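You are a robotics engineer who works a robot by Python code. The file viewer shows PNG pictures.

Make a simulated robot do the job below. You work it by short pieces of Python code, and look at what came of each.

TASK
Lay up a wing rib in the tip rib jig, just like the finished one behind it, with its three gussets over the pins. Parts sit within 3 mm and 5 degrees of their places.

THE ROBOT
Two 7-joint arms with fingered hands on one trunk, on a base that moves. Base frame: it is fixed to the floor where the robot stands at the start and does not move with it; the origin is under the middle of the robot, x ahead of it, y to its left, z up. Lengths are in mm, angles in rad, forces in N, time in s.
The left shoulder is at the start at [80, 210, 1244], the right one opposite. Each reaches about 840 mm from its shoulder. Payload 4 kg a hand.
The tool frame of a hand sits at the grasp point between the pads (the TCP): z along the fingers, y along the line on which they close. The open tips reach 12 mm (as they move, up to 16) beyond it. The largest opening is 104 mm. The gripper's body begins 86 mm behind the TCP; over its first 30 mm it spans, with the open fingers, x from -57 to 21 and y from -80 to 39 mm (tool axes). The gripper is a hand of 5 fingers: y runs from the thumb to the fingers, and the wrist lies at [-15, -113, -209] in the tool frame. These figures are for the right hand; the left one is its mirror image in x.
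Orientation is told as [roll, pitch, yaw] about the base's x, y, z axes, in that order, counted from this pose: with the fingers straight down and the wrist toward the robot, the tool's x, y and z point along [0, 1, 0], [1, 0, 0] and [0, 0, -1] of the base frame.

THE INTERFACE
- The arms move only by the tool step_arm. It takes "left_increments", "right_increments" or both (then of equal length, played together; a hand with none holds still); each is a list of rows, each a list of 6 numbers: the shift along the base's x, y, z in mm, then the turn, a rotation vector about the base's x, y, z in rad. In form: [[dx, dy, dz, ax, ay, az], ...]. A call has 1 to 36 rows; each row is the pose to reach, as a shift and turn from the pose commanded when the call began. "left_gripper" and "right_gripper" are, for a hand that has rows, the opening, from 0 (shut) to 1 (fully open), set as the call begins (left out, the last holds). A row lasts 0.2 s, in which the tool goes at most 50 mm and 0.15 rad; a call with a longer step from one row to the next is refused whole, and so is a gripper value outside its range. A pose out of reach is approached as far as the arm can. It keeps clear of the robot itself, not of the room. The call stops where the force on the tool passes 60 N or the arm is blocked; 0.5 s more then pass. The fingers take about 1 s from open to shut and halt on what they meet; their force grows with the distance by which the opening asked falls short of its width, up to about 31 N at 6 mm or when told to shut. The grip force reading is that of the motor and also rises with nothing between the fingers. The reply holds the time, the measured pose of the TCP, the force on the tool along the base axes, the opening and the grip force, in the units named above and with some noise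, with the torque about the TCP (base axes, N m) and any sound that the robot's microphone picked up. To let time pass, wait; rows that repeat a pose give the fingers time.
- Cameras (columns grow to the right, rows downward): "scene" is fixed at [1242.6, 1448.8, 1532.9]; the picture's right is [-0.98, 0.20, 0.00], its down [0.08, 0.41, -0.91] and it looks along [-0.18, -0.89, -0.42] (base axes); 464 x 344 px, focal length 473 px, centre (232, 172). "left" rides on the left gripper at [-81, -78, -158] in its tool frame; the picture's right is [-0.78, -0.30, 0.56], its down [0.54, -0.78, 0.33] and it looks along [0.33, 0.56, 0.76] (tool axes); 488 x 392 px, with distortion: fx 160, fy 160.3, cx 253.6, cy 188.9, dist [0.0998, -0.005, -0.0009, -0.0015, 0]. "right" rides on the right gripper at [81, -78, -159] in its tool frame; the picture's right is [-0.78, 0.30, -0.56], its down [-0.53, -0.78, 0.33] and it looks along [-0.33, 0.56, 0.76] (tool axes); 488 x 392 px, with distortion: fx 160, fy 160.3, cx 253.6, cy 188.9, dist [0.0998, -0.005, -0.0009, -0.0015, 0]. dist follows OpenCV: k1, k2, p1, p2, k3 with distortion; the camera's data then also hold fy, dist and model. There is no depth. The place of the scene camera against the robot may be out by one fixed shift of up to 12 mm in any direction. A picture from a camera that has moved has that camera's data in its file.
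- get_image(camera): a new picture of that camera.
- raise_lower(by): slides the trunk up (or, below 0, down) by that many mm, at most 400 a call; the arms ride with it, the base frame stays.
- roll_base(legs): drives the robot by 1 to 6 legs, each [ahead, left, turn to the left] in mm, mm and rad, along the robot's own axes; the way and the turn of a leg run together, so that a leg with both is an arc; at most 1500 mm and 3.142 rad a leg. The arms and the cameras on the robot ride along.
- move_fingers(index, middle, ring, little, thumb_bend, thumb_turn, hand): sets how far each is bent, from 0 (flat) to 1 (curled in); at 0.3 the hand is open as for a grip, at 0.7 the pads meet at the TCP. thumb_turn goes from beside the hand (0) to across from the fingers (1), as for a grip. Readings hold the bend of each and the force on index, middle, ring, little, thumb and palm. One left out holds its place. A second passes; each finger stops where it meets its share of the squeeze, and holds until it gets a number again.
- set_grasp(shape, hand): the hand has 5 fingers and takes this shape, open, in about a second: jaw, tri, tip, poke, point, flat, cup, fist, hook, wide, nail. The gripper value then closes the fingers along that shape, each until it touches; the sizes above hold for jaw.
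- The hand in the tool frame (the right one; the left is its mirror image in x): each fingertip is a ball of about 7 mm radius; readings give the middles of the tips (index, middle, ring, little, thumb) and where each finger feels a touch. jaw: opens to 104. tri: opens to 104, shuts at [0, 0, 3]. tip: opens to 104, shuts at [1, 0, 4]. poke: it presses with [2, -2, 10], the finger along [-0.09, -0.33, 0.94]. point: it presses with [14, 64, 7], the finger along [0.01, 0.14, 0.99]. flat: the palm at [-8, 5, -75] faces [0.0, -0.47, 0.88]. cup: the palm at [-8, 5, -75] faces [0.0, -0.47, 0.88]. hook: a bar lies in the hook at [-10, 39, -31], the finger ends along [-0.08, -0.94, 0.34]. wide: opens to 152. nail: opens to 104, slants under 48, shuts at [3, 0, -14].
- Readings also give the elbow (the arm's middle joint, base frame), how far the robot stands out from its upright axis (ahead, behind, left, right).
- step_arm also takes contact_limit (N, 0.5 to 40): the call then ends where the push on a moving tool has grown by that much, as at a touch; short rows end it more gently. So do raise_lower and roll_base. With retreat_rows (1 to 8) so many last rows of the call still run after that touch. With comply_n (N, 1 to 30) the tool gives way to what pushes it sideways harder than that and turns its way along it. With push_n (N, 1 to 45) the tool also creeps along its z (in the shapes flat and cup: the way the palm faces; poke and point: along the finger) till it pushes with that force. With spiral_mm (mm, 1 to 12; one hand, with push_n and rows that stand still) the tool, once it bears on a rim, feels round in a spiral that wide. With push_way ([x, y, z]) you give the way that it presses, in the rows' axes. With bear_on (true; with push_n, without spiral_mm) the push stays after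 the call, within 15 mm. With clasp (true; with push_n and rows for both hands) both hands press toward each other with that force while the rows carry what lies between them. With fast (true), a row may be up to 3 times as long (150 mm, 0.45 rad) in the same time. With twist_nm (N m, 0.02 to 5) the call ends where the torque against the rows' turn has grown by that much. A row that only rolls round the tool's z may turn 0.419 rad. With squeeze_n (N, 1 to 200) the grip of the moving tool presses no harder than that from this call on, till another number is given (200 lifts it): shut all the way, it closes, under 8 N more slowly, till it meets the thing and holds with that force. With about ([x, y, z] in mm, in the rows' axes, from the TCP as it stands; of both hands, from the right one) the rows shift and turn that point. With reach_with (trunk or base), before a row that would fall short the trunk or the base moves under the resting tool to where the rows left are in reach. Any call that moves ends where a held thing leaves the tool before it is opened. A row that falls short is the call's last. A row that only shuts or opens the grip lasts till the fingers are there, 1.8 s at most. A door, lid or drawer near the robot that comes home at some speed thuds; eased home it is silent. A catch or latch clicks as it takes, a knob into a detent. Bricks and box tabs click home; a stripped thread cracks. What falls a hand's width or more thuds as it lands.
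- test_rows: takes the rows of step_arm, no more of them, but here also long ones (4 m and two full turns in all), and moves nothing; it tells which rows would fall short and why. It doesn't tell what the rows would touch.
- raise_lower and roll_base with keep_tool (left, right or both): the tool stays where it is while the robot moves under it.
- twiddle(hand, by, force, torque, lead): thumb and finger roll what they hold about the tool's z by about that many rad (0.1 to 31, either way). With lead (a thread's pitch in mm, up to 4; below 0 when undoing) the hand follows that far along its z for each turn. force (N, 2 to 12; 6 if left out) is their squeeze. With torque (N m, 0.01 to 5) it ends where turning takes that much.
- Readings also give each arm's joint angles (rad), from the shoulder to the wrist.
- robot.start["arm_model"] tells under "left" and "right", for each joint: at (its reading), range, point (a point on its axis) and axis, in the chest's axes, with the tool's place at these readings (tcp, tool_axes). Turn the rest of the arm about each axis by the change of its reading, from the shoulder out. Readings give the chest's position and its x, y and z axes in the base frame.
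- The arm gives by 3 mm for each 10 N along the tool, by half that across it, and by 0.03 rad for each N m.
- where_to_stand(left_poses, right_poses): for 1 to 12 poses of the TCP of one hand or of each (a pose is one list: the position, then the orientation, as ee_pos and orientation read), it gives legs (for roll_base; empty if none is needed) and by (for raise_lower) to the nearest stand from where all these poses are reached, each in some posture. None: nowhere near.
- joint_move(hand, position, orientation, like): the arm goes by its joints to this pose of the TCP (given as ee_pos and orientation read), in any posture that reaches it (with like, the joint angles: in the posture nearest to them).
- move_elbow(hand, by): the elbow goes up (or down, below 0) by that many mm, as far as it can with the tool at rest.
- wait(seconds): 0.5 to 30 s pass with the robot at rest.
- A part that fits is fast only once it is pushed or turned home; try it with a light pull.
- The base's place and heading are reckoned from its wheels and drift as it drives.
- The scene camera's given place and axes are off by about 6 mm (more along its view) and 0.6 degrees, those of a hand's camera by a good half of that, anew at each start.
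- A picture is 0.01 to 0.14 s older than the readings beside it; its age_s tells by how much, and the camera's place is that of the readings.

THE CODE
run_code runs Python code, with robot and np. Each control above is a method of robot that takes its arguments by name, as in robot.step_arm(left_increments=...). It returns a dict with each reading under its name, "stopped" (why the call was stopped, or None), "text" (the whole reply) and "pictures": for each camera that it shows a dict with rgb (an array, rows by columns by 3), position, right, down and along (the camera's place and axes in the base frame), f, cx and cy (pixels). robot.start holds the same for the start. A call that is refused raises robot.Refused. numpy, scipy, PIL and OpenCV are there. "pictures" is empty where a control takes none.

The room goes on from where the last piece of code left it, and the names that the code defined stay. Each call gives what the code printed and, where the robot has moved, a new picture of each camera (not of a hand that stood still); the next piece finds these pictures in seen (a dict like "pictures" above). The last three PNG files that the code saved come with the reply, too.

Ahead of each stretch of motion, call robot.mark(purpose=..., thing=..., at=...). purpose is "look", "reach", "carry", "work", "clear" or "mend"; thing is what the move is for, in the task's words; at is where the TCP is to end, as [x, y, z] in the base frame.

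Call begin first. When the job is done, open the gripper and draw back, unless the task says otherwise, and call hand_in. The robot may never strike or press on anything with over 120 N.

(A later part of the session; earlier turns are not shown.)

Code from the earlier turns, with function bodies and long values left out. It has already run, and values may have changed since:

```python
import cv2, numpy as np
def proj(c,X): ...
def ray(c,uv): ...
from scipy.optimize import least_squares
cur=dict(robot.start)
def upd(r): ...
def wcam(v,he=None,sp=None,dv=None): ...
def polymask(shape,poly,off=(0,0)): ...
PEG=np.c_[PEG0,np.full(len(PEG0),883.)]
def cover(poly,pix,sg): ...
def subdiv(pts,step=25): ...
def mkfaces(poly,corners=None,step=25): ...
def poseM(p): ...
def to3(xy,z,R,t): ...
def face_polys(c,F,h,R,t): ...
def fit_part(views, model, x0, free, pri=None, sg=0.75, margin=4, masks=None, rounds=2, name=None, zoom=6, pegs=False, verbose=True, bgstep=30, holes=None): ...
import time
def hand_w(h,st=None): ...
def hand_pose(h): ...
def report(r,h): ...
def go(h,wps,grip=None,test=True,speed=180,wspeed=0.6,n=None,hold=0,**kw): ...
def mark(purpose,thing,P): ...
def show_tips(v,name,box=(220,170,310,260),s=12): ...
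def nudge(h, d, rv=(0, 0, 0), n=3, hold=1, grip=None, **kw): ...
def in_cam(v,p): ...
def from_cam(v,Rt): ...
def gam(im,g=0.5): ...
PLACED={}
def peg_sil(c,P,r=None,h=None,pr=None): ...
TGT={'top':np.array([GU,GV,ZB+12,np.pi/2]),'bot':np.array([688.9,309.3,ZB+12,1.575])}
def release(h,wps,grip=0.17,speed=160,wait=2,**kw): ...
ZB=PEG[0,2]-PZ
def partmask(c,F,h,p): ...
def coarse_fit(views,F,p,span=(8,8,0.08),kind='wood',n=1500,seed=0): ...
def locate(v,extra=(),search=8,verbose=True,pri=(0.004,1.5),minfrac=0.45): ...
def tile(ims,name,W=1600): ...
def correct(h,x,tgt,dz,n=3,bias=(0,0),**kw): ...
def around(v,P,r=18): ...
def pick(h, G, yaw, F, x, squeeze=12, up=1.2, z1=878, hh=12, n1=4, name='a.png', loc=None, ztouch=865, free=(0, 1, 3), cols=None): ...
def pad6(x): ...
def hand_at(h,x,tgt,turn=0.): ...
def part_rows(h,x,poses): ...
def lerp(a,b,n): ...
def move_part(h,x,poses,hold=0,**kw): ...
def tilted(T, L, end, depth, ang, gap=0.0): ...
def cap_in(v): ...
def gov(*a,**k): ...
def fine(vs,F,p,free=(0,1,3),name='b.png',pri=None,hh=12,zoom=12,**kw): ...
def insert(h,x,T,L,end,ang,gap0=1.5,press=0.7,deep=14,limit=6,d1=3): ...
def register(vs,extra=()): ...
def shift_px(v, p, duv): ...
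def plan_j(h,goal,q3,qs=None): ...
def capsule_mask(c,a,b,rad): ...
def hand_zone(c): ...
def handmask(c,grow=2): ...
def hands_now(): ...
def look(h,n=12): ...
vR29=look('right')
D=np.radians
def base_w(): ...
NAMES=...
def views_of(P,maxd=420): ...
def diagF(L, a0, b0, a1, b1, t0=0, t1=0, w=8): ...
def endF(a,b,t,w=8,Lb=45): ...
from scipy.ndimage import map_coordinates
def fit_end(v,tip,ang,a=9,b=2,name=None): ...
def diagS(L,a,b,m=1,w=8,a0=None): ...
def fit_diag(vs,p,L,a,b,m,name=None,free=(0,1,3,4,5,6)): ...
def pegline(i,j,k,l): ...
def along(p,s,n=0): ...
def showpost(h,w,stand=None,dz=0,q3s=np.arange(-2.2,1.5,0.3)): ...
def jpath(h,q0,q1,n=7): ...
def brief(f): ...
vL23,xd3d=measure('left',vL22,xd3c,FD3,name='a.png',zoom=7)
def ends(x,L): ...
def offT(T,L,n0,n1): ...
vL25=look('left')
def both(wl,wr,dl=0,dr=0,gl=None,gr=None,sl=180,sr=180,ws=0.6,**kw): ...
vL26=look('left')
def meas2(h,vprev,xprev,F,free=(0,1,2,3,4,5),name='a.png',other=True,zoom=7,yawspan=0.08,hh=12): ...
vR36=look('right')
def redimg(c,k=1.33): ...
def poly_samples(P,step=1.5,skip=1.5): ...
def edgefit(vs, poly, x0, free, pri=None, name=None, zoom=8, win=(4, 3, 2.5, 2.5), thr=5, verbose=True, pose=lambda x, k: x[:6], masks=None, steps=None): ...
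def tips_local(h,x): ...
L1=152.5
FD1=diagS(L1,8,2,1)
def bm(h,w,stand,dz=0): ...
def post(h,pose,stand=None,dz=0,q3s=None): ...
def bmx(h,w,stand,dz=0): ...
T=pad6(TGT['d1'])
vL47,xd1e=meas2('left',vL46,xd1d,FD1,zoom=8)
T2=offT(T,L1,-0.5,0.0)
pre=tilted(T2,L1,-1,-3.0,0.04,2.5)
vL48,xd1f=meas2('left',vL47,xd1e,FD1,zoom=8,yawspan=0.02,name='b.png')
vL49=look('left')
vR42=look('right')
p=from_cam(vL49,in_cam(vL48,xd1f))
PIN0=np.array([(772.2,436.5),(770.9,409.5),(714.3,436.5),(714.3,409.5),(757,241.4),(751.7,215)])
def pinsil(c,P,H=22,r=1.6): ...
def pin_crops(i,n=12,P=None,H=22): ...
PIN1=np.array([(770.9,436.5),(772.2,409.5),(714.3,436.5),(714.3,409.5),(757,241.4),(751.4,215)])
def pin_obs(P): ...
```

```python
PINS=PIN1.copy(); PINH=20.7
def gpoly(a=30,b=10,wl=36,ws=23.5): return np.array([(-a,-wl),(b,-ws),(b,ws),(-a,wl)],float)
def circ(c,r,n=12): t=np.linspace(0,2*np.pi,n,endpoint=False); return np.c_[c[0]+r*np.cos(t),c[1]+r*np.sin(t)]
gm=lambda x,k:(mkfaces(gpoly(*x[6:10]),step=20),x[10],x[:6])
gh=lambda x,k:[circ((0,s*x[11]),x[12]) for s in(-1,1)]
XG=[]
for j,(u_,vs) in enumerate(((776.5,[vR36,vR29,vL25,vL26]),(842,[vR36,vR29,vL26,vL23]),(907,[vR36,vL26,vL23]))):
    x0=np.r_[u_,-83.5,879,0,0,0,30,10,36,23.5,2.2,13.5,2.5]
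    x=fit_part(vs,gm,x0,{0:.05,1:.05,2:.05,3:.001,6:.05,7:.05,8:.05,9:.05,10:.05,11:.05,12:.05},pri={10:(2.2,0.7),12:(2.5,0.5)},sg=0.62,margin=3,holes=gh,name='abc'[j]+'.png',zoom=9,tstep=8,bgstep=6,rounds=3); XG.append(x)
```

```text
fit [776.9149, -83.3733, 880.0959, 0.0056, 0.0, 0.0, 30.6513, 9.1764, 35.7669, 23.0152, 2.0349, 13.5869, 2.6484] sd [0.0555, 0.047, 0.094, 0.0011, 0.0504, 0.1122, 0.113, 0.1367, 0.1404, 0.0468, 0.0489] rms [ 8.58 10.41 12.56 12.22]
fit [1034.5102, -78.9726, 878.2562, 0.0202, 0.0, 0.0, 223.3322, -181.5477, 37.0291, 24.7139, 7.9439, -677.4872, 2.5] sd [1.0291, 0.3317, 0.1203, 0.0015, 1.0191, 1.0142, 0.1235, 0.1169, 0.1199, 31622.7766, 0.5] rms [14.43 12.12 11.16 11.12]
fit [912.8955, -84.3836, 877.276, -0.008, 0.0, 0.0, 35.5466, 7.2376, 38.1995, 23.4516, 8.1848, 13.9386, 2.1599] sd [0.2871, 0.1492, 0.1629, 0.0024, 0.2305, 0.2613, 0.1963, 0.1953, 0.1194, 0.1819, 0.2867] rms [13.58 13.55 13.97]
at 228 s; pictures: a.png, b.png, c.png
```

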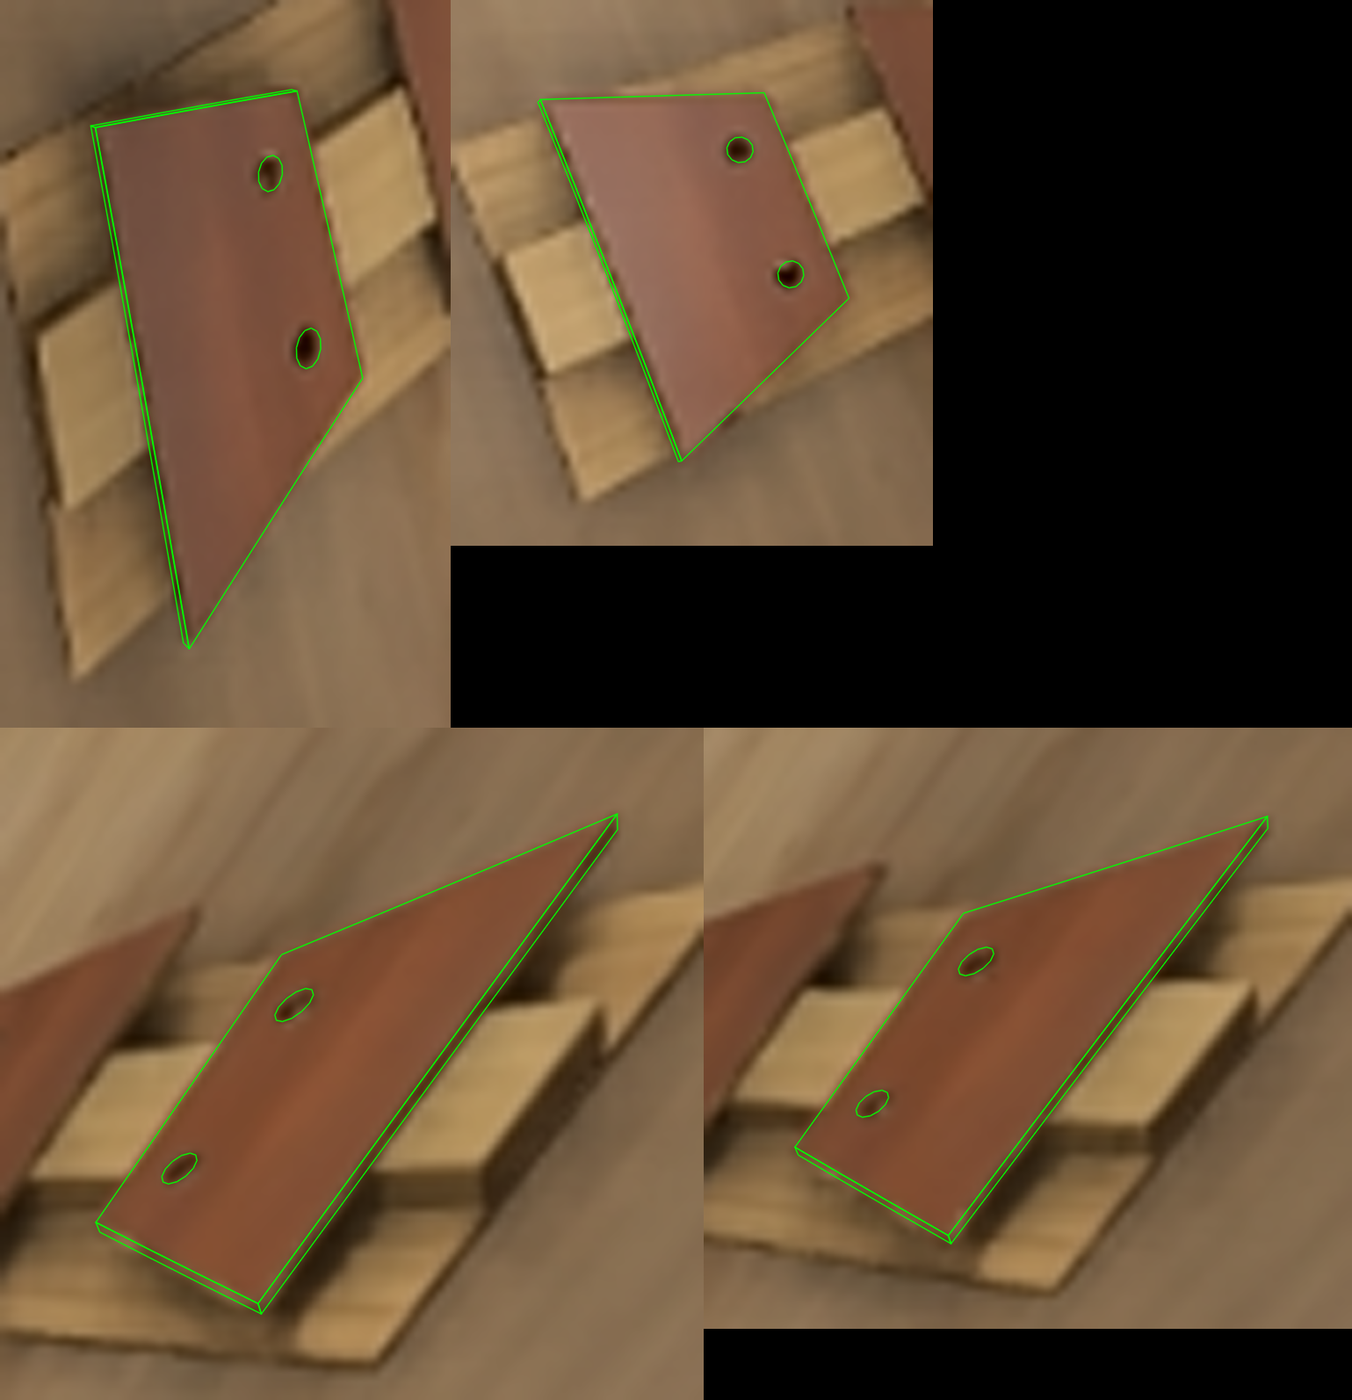

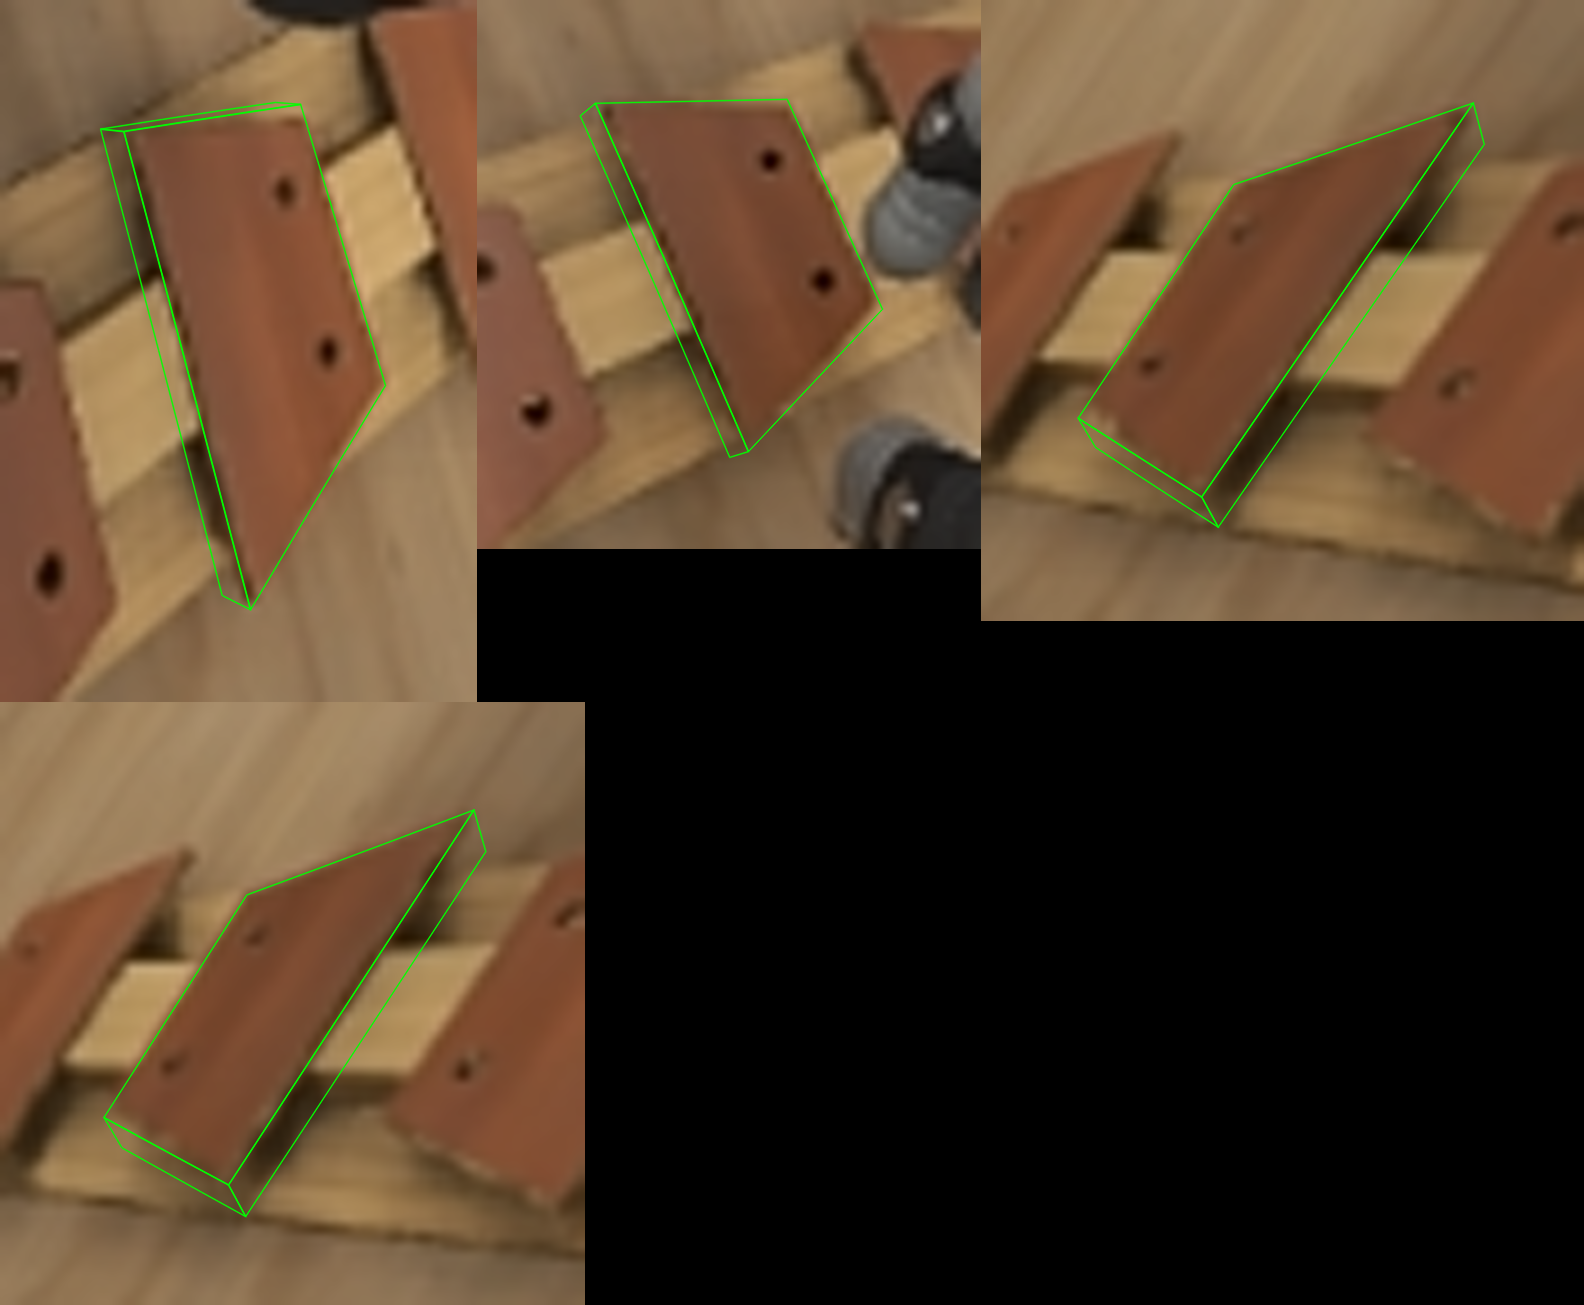

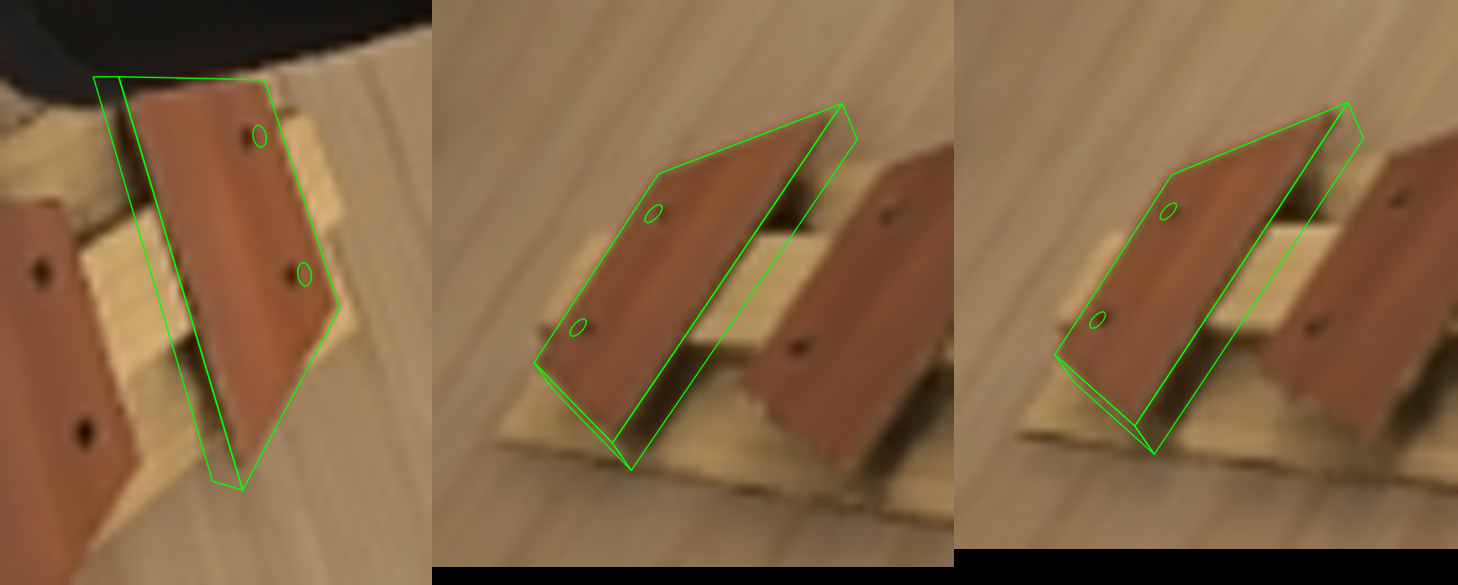

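```python
PLACED['d1']=(FD1,12,TGT['d1'])
PG=gpoly(30,10,36,23.2); FG=mkfaces(PG,step=20); GH=lambda x,k:[circ((0,s*13.5),2.6) for s in(-1,1)]
XG=[pad6([776.4+65.15*j,-83.4+0.3*j,879.6,0.005]) for j in range(3)]
zg=TGT['p2'][2]+2
TGT['gb']=np.array([714.02,422.76,zg,D(0.33)]); TGT['gt']=np.array([771.42,421.88,zg,D(182.74)]); TGT['gr']=np.array([753.95,228.54,zg,D(168.45)])
pl=hand_pose('left'); watch=[815,590,950,0,0,D(-65)]
mark('clear','front diagonal',watch)
r=release('left',[[pl[0]+0.5,pl[1],925,*pl[3:]],watch],grip=0.12,speed=170,wait=2)
g=along(XG[0],-10)
mark('reach','first gusset',[*g,868])
r=upd(robot.set_grasp(shape='nail',hand='right')); report(r,'right')
r=go('right',[[g[0]-8,g[1]+25,935,0,0,D(6)],[*g,905,0,0,0.005]],grip=0.45,speed=180)
vL50=look('left'); vR43=look('right'); locate(vL50,search=3)
show_tips(vR43,'a.png',box=(200,150,330,280),s=9)
gov(vL50,[PLACED['d1'],PLACED['p1']],around(vL50,(735,480,890),70),5,name='b.png')
```

```text
left t 232.6 stop None pose [817.1 591.  948.6] [ -0.17  -0.06 -64.86] F [0.5, 0.9, -0.2] open 11.5 grip 0.0 ff [0.0, 0.0, 0.1, 0.0, 0.1, 0.0] elbow [ 519.  806. 1245.] chest z 1244.2
   tips [[-9.3, 12.6, 4.0], [8.6, 12.7, 4.6], [24.8, -6.8, -56.2], [36.2, -8.4, -62.4], [-0.1, -13.9, 3.2]] q [1.398, 1.545, -1.864, 1.702, 2.1, -0.897, -1.096]
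   >> left joints allow a turn about the tool's z of: [2.443, -0.524]
right t 233.5 stop None pose [717.  148.2 973.9] [-0.   -0.17 49.96] F [-0.3, 0.1, 0.1] open 98.8 grip 0.0 ff [0.1, 0.0, 0.0, 0.0, 0.0, 0.0] elbow [ 524. -212. 1260.] chest z 1244.2
   tips [[0.9, 59.1, 1.9], [-9.5, -3.2, -44.1], [-24.7, -7.6, -55.4], [-35.5, -8.2, -61.8], [-0.4, -58.6, 2.9]] q [1.377, 1.604, -1.936, 2.367, 1.18, -0.656, 0.232]
right t 236.5 stop None pose [766.8 -82.8 905. ] [0.   0.17 0.22] F [0.3, -0.9, -0.3] open 47.5 grip 0.0 ff [0.0, 0.1, 0.0, 0.1, 0.1, 0.0] elbow [ 396. -200. 1228.] chest z 1240.3
   tips [[1.5, 30.7, -13.5], [-9.7, -2.5, -47.3], [-24.7, -7.6, -55.4], [-35.5, -8.2, -61.8], [1.2, -30.5, -13.7]] q [1.81, 1.491, -2.056, 2.018, 0.96, -0.572, 0.49]
   >> right joints allow a turn about the tool's z of: [2.443, -0.175]
locate left [0, 1, 2, 3, 6, 7, 8, 9, 19, 20, 21] rms 0.09 [-1.6 -0.3 -0.5] [-0.9 -0.3 -2.3]
at 237 s; pictures: scene, right, left, a.png, b.png
```

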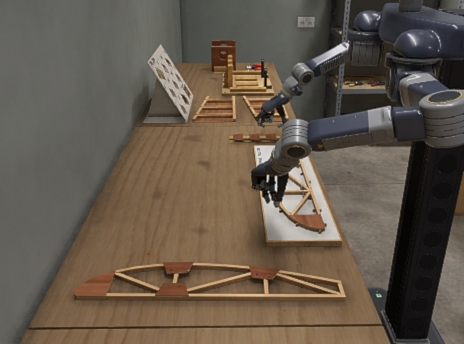

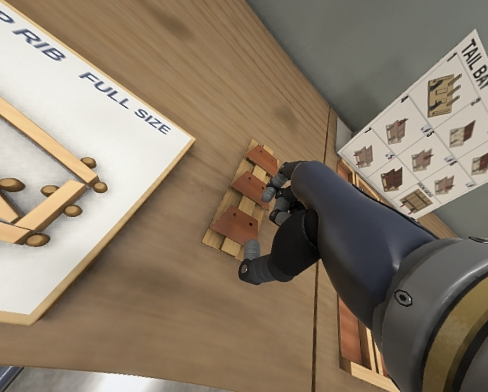

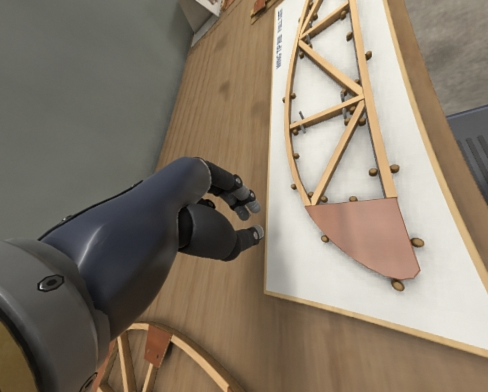

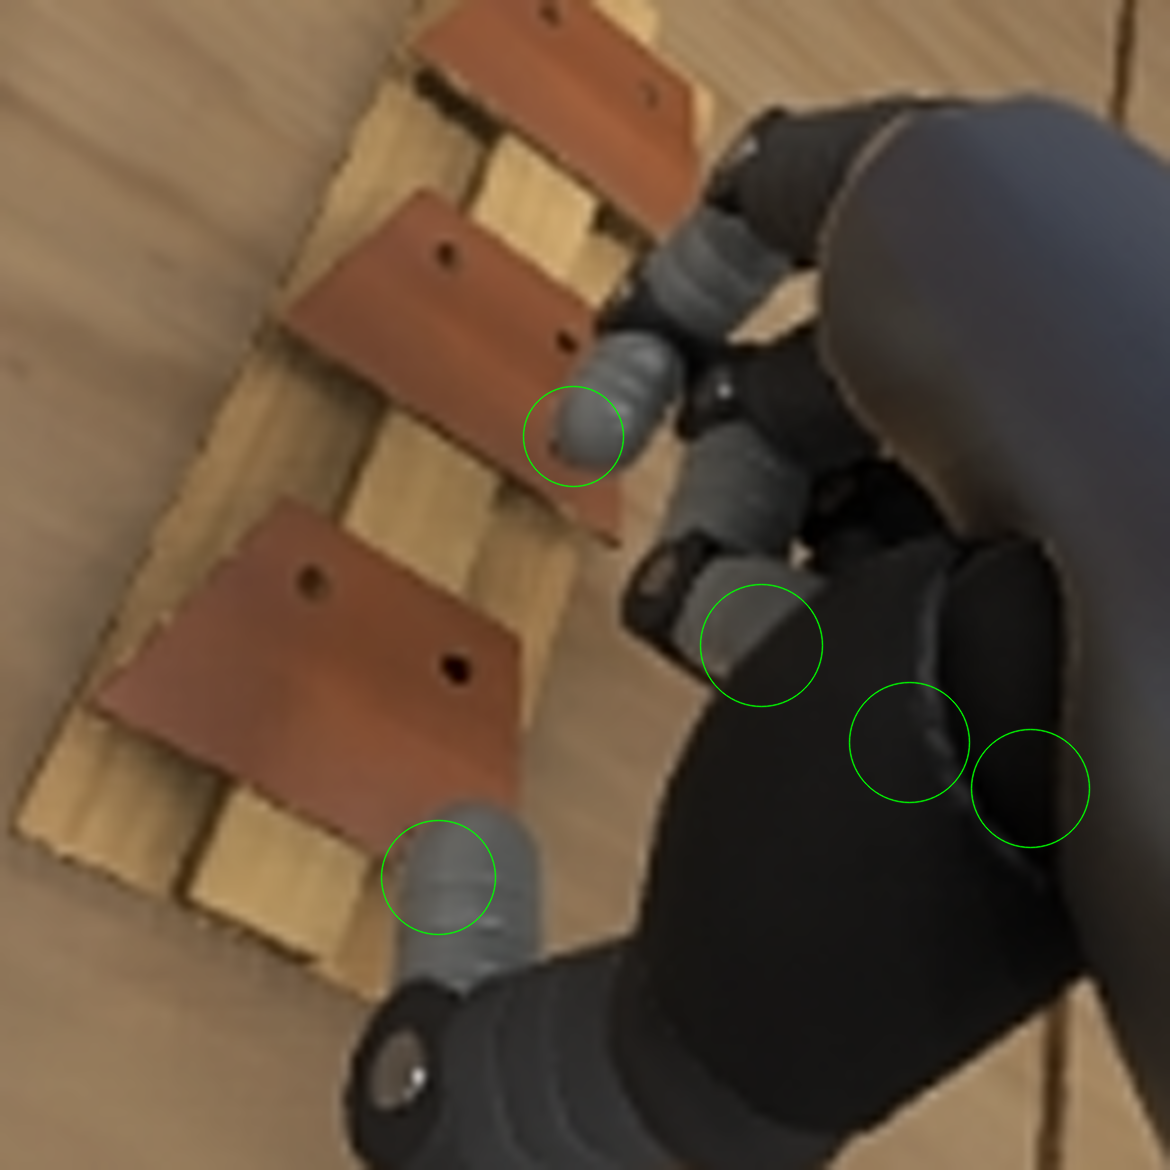

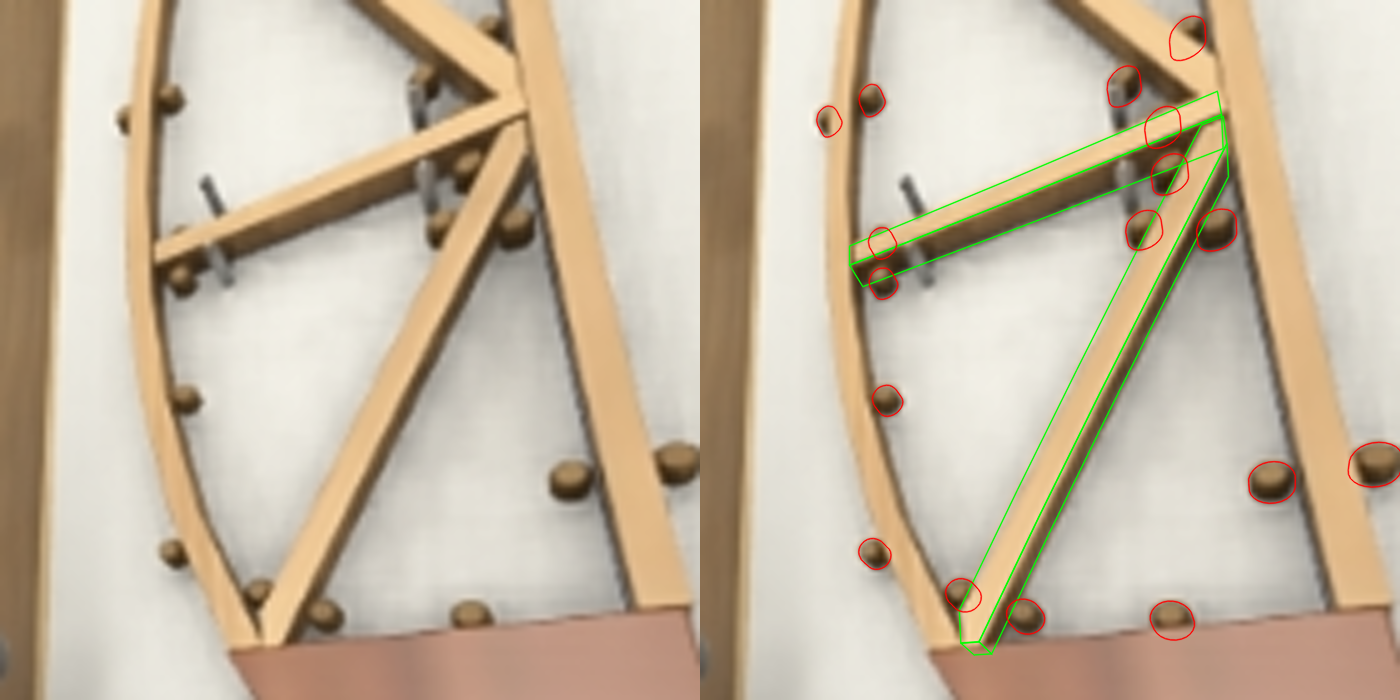

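```python
def hat1(s,knots):
    return np.maximum(0,1-np.abs(s[:,None]-knots)/(knots[1]-knots[0]))
GSH=[30,10,36,23.2,2.0,13.5,2.55]
def gmodel(c,p,sh):
    P=gpoly(*sh[:4]); F=mkfaces(P,step=20); R_,t_=poseM(p); Q=face_polys(c,F,sh[4],R_,t_)
    H=[proj(c,to3(circ((0,s*sh[5]),sh[6]),0,R_,t_)) for s in(-1,1)]; Hb=[proj(c,to3(circ((0,s*sh[5]),sh[6]),-sh[4],R_,t_)) for s in(-1,1)]
    return Q,H,Hb
def gfit(vs,x0,free,pri=None,name=None,zoom=9,rounds=3,masks=None,verbose=True,poses=None,hw=1.0,grow=1):
    x=np.r_[pad6(x0),GSH] if len(x0)<=6 else np.array(x0,float); cs=[wcam(v) for v in vs]; idx=list(free)
    stp=np.array([.05,.05,.05,.001,.002,.002]+[.05]*7); pz=(lambda x,k:x[:6]) if poses is None else poses
    for rd in range(rounds):
        Dd=[]; mg=4 if rd==0 else 3
        for k,c in enumerate(cs):
            p=pz(x,k); Q,H,_=gmodel(c,p,x[6:]); shp=c['rgb'].shape[:2]; m=np.zeros(shp,np.uint8)
            for q in Q:
                if q is not None: m|=polymask(shp,q)
            K=cv2.getStructuringElement(cv2.MORPH_ELLIPSE,(2*mg+1,)*2); band=(cv2.dilate(m,K)>0)&~(cv2.erode(polymask(shp,Q[0]),K)>0)
            hm=np.zeros(shp,np.uint8)
            for q in H: hm|=polymask(shp,q)
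            band|=cv2.dilate(hm,K)>0; band&=~handmask(c,grow); band[:2]=0; band[-2:]=0; band[:,:2]=0; band[:,-2:]=0
            if masks and masks[k] is not None: band&=~(masks[k]>0)
            yy,xx=np.nonzero(band); pix=np.c_[xx,yy].astype(float)
            o=subdiv(np.vstack([Q[0],Q[0][:1]]),0.5); sl=np.r_[0,np.cumsum(np.linalg.norm(np.diff(o,axis=0),axis=1))]
            s=sl[np.argmin(((pix[:,None]-o[None])**2).sum(-1),1)]; n=max(4,int(sl[-1]/4)); kn=np.linspace(0,sl[-1],n+1)
            Bg=hat1(s,kn); Bg[:,0]+=Bg[:,-1]; Bg=Bg[:,:-1]
            R_,t_=poseM(p); d=ray(c,pix); loc=(c['position']+d*(((t_-c['position'])@R_[:,2])/(d@R_[:,2]))[:,None]-t_)@R_
            Tx=hat1(np.clip(loc[:,0],-30,10),np.linspace(-30,10,5)); Ty=hat1(np.clip(loc[:,1],-36,36),np.linspace(-36,36,7)); Tp=(Tx[:,:,None]*Ty[:,None]).reshape(len(pix),-1)
            I=c['f32'][yy,xx]; Y=I@[.299,.587,.114]
            Dd.append(dict(c=c,pix=pix,Bg=Bg,Tp=Tp,Y=Y[:,None],C=np.c_[I[:,0]-Y,I[:,2]-Y],w=np.ones(len(pix))))
        def res(x,sc,keep=False):
            out=[]
            for k,d in enumerate(Dd):
                Q,H,Hb=gmodel(d['c'],pz(x,k),x[6:])
                for key,sg,wt in(('Y',0.62*sc,1),('C',1.2*sc,1.2)):
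                    cv=[cover(q,d['pix'],sg) if q is not None else np.zeros(len(d['pix'])) for q in Q]; hs=[cover(q,d['pix'],sg) for q in H]
                    top=cv[0]-hs[0]-hs[1]; side=sum(cv[1:]); thr=[a*cover(q,d['pix'],sg) for a,q in zip(hs,Hb)]
                    A=np.c_[d['Bg']*(1-cv[0]-side)[:,None],d['Tp']*(top+side)[:,None],side,hs[0],hs[1],thr[0],thr[1]]; nb=d['Bg'].shape[1]; nt=d['Tp'].shape[1]
                    reg=np.diag(np.r_[np.full(nb+nt,1e-4),0.05,1e-3,1e-3,0.3,0.3]); E=np.eye(nt)-1/nt; reg[nb:nb+nt,nb:nb+nt]+=0.03*E
                    Aw=A*d['w'][:,None]; co=np.linalg.solve(Aw.T@A+reg,Aw.T@d[key]); e=A@co-d[key]
                    if keep and key=='Y': d['e']=e[:,0]
                    out.append((e*np.sqrt(d['w'])[:,None]).ravel()*wt/9.)
            out.append([(x[i]-m_)/s_ for i,(m_,s_) in (pri or {}).items()])
            return np.concatenate(out)
        for it in range(7):
            sc=1.7 if rd==0 and it<3 else 1; r0=res(x,sc); J=np.array([(res(x+np.eye(13)[i]*stp[i],sc)-r0)/stp[i] for i in idx]).T
            dx=np.linalg.solve(J.T@J+1e-9*np.eye(len(idx)),-J.T@r0); dx/=max(1,np.abs(dx/stp[idx]).max()/25)
            cand=[]
            for s_ in (1,1.7,0.4): xn_=x.copy(); xn_[idx]+=s_*dx; cand.append(((res(xn_,sc)**2).sum(),xn_))
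            b=min(cand,key=lambda a:a[0])
            if b[0]<(r0**2).sum(): x=b[1]
            res(x,sc,True)
            for d in Dd: d['w']=1/(1+(d['e']/10)**2)
            if sc==1 and np.abs(dx/stp[idx]).max()<0.6: break
    sd=np.sqrt(np.diag(np.linalg.inv(J.T@J+1e-9*np.eye(len(idx)))))
    if verbose: print('gfit',np.round(x[:6] if max(idx)<6 else x,4).tolist(),'sd',np.round(sd,3).tolist(),'rms',[round(float(np.sqrt((d['e']**2).mean())),1) for d in Dd])
    if name: tile([gshow(v,pz(x,k),zoom,x[6:]) for k,v in enumerate(vs)],name)
    return x[:6] if max(idx)<6 else x
def gshow(v,p,zoom=9,sh=None,pins=True):
    c=wcam(v); Q,H,_=gmodel(c,pad6(p),GSH if sh is None else sh); lo=np.clip(Q[0].min(0).astype(int)-12,0,None); hi=Q[0].max(0).astype(int)+12; z=min(zoom,780/(hi-lo).max())
    raw=gam(cv2.resize(c['rgb'][lo[1]:hi[1],lo[0]:hi[0]],None,fx=z,fy=z,interpolation=cv2.INTER_CUBIC),0.75).copy(); im=raw.copy()
    dr=lambda q,col:cv2.polylines(im,[np.round(((np.clip(q,-900,900)-lo+.5)*z-.5)*16).astype(np.int32)],True,col,1,cv2.LINE_AA,4)
    for q in Q+H:
        if q is not None: dr(q,(0,255,0))
    if pins:
        for P in PINS:
            if np.linalg.norm(P-np.array(p[:2]))<30: dr(pinsil(c,P,PINH,1.5),(0,200,255))
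    return np.hstack([raw,im])
locate(vR43,search=4)
t0=time.time(); xg=gfit([vR43],XG[0],(0,1,3),name='a.png'); print(time.time()-t0)
xs_=gfit([vR43,vR36,vR29,vL25,vL26],np.r_[xg,GSH],(0,1,2,3,6,7,8,9,10,11,12),name='b.png',rounds=2)
for j in (1,2): gfit([vR43],XG[j],(0,1,3))
```

```text
locate right [36, 38, 39, 40] rms 0.11 [-0.4  0.9 -1.7] [-1.  -0.5  1. ]
gfit [776.449, -83.5504, 879.6, 0.0093, 0.0, 0.0] sd [0.059, 0.101, 0.003] rms [7.1]
3.272404670715332
gfit [776.6666, -83.3984, 879.2789, 0.0052, 0.0, 0.0, 29.9748, 10.3645, 36.5404, 23.1702, 2.4525, 13.5768, 2.5247] sd [0.078, 0.059, 0.1, 0.001, 0.081, 0.089, 0.109, 0.114, 0.126, 0.06, 0.081] rms [7.2, 6.5, 7.7, 7.1, 6.8]
gfit [841.2188, -83.3713, 879.6, 0.0134, 0.0, 0.0] sd [0.079, 0.137, 0.004] rms [9.7]
gfit [906.1003, -83.2231, 879.6, 0.0114, 0.0, 0.0] sd [0.118, 0.195, 0.008] rms [12.1]
at 237 s; pictures: a.png, b.png
```

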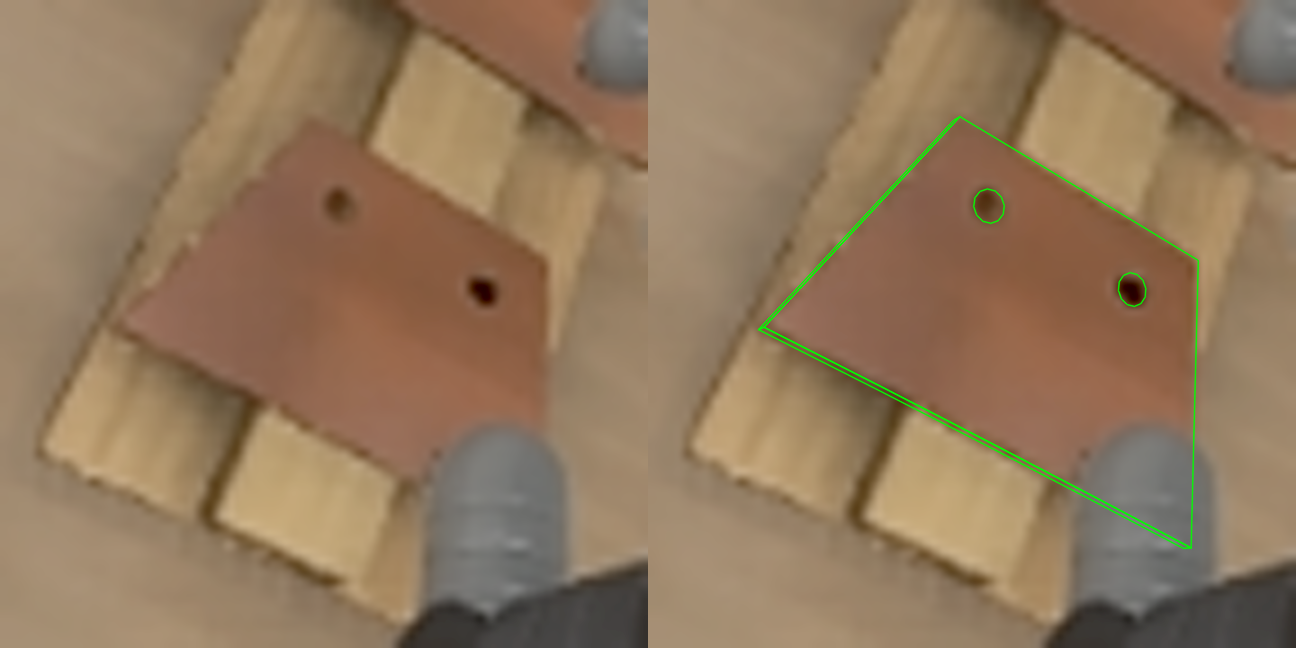

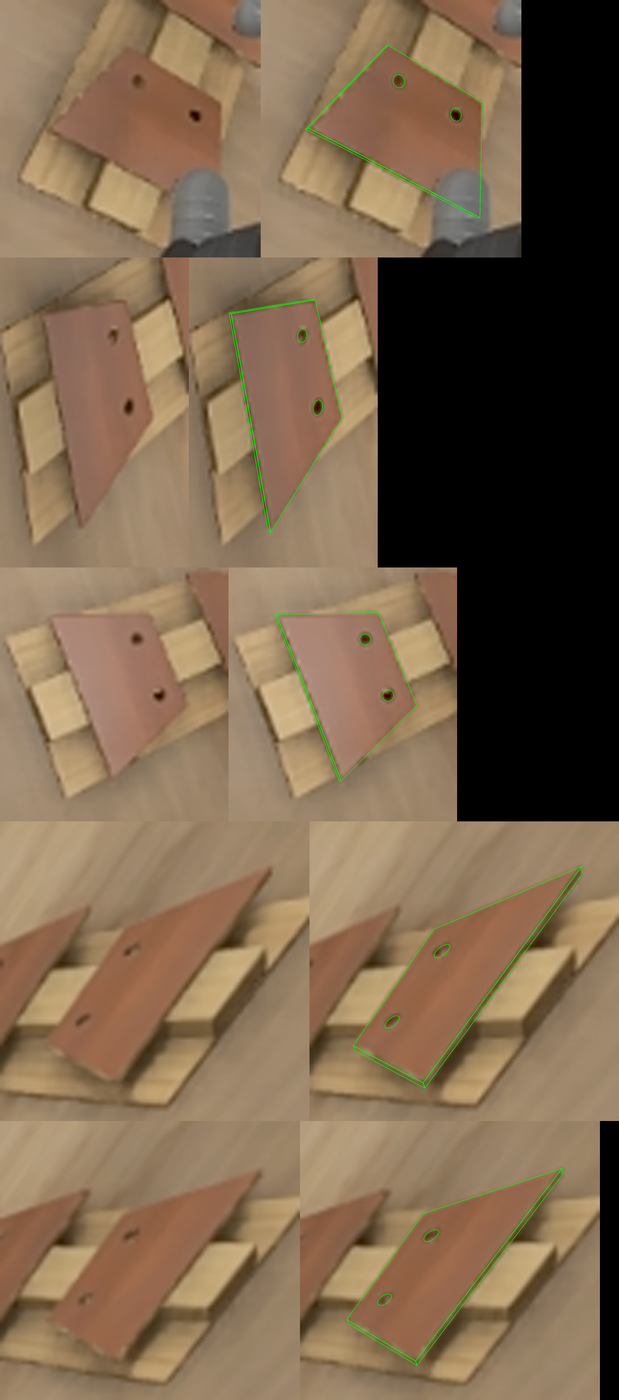

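```python
GSH=[30,10.2,36.3,23.2,2.2,13.5,2.5]
for x in XG: x[2]=879.4
xg[2]=879.4
def tipmid(h='right'):
    P,R=hand_w(h); t=np.array(cur[h+'_fingertips'])[[0,4]]; return P+R@t.mean(0)
def nail_hover(x,z=873):
    g=along(x,-9.9,-1.35); return [*g,z,0,0,x[3]]
r=go('right',[nail_hover(xg)],speed=90)
vR44=look('right'); locate(vR44,search=3)
xg2=gfit([vR44],xg,(0,1,3),name='a.png',rounds=2); print(tipmid()[:2]-along(xg2,-9.9))
show_tips(vR44,'b.png',box=(215,160,315,270),s=10)
```

```text
right t 237.5 stop None pose [767.3 -83.8 873.6] [0.   0.06 0.22] F [-0.8, -0.2, -0.3] open 47.5 grip 0.1 ff [0.1, 0.0, 0.0, 0.1, 0.1, 0.1] elbow [ 398. -198. 1198.] chest z 1240.3
   tips [[1.5, 30.7, -13.5], [-9.7, -2.5, -47.3], [-24.7, -7.6, -55.4], [-35.5, -8.2, -61.8], [1.2, -30.5, -13.7]] q [1.813, 1.396, -2.11, 1.958, 0.867, -0.55, 0.485]
   >> right joints allow a turn about the tool's z of: [1.571, -0.175]
few pegs []
gfit [776.5685, -83.8235, 879.4, 0.0088, 0.0, 0.0] sd [0.065, 0.113, 0.003] rms [6.6]
[0.733 1.421]
at 237 s; pictures: scene, right, a.png, b.png
```

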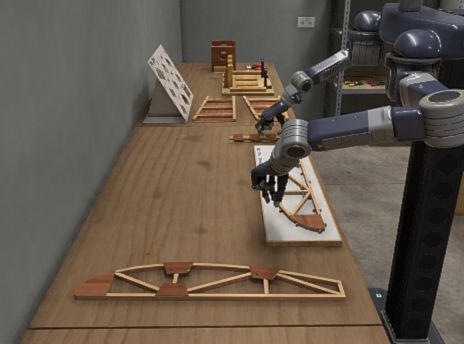

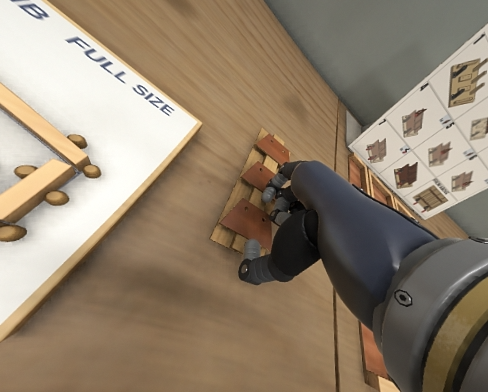

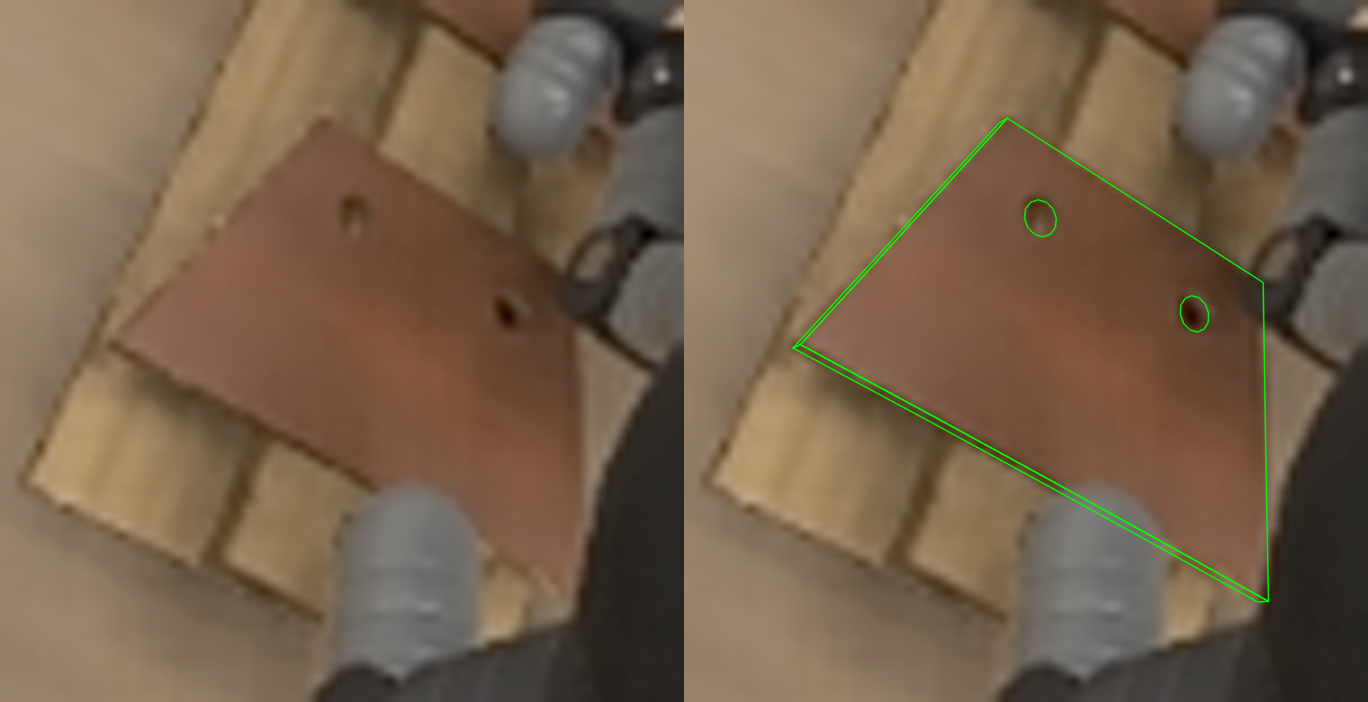

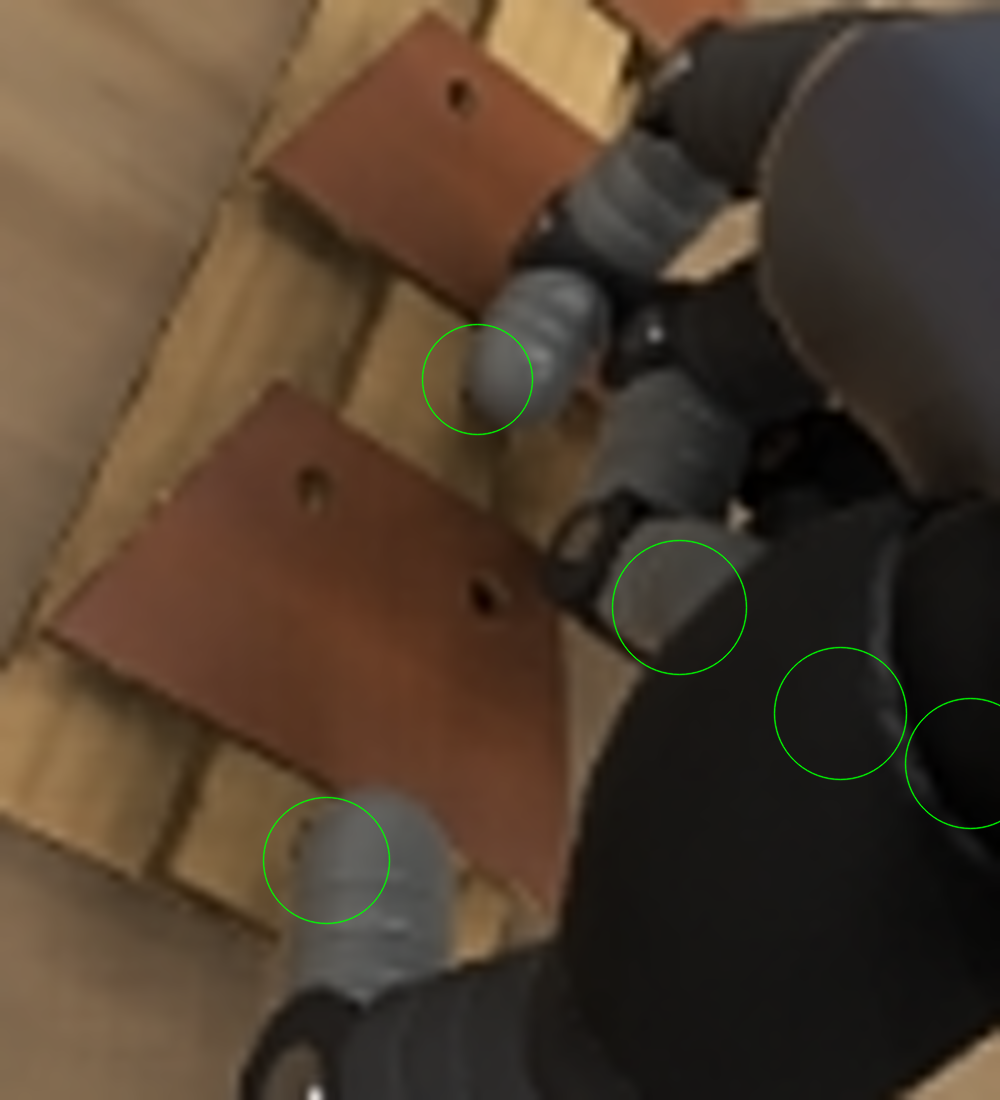

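```python
r=nudge('right',[-1.3,1.8,-1.0],n=1,hold=3,push_n=3); print(r.get('right_touch'),r['right_ft_torque'],r.get('right_mean force'))
vR45=look('right'); xg3=gfit([vR45],xg2,(0,1,3),name='a.png',rounds=2); print(tipmid()[:2]-along(xg3,-9.9))
show_tips(vR45,'b.png',box=(215,160,315,270),s=10)
```

```text
right t 238.8 stop None pose [765.6 -82.2 869. ] [0.   0.   0.57] F [-0.4, 0.9, 0.0] open 47.5 grip 0.0 ff [0.1, 0.0, 0.1, 0.0, 0.1, 0.0] elbow [ 395. -196. 1192.] chest z 1240.3
   tips [[1.5, 30.7, -13.5], [-9.7, -2.5, -47.3], [-24.7, -7.6, -55.4], [-35.5, -8.2, -61.8], [1.2, -30.5, -13.7]] q [1.819, 1.375, -2.122, 1.953, 0.841, -0.545, 0.482]
   >> right joints allow a turn about the tool's z of: [1.571, -0.175]
None [-0.01, 0.04, 0.0] [-0.27, -0.05, 0.01]
gfit [776.6619, -83.5136, 879.4, 0.012, 0.0, 0.0] sd [0.081, 0.125, 0.004] rms [7.0]
[-1.1159  2.7453]
at 239 s; pictures: scene, right, a.png, b.png
```

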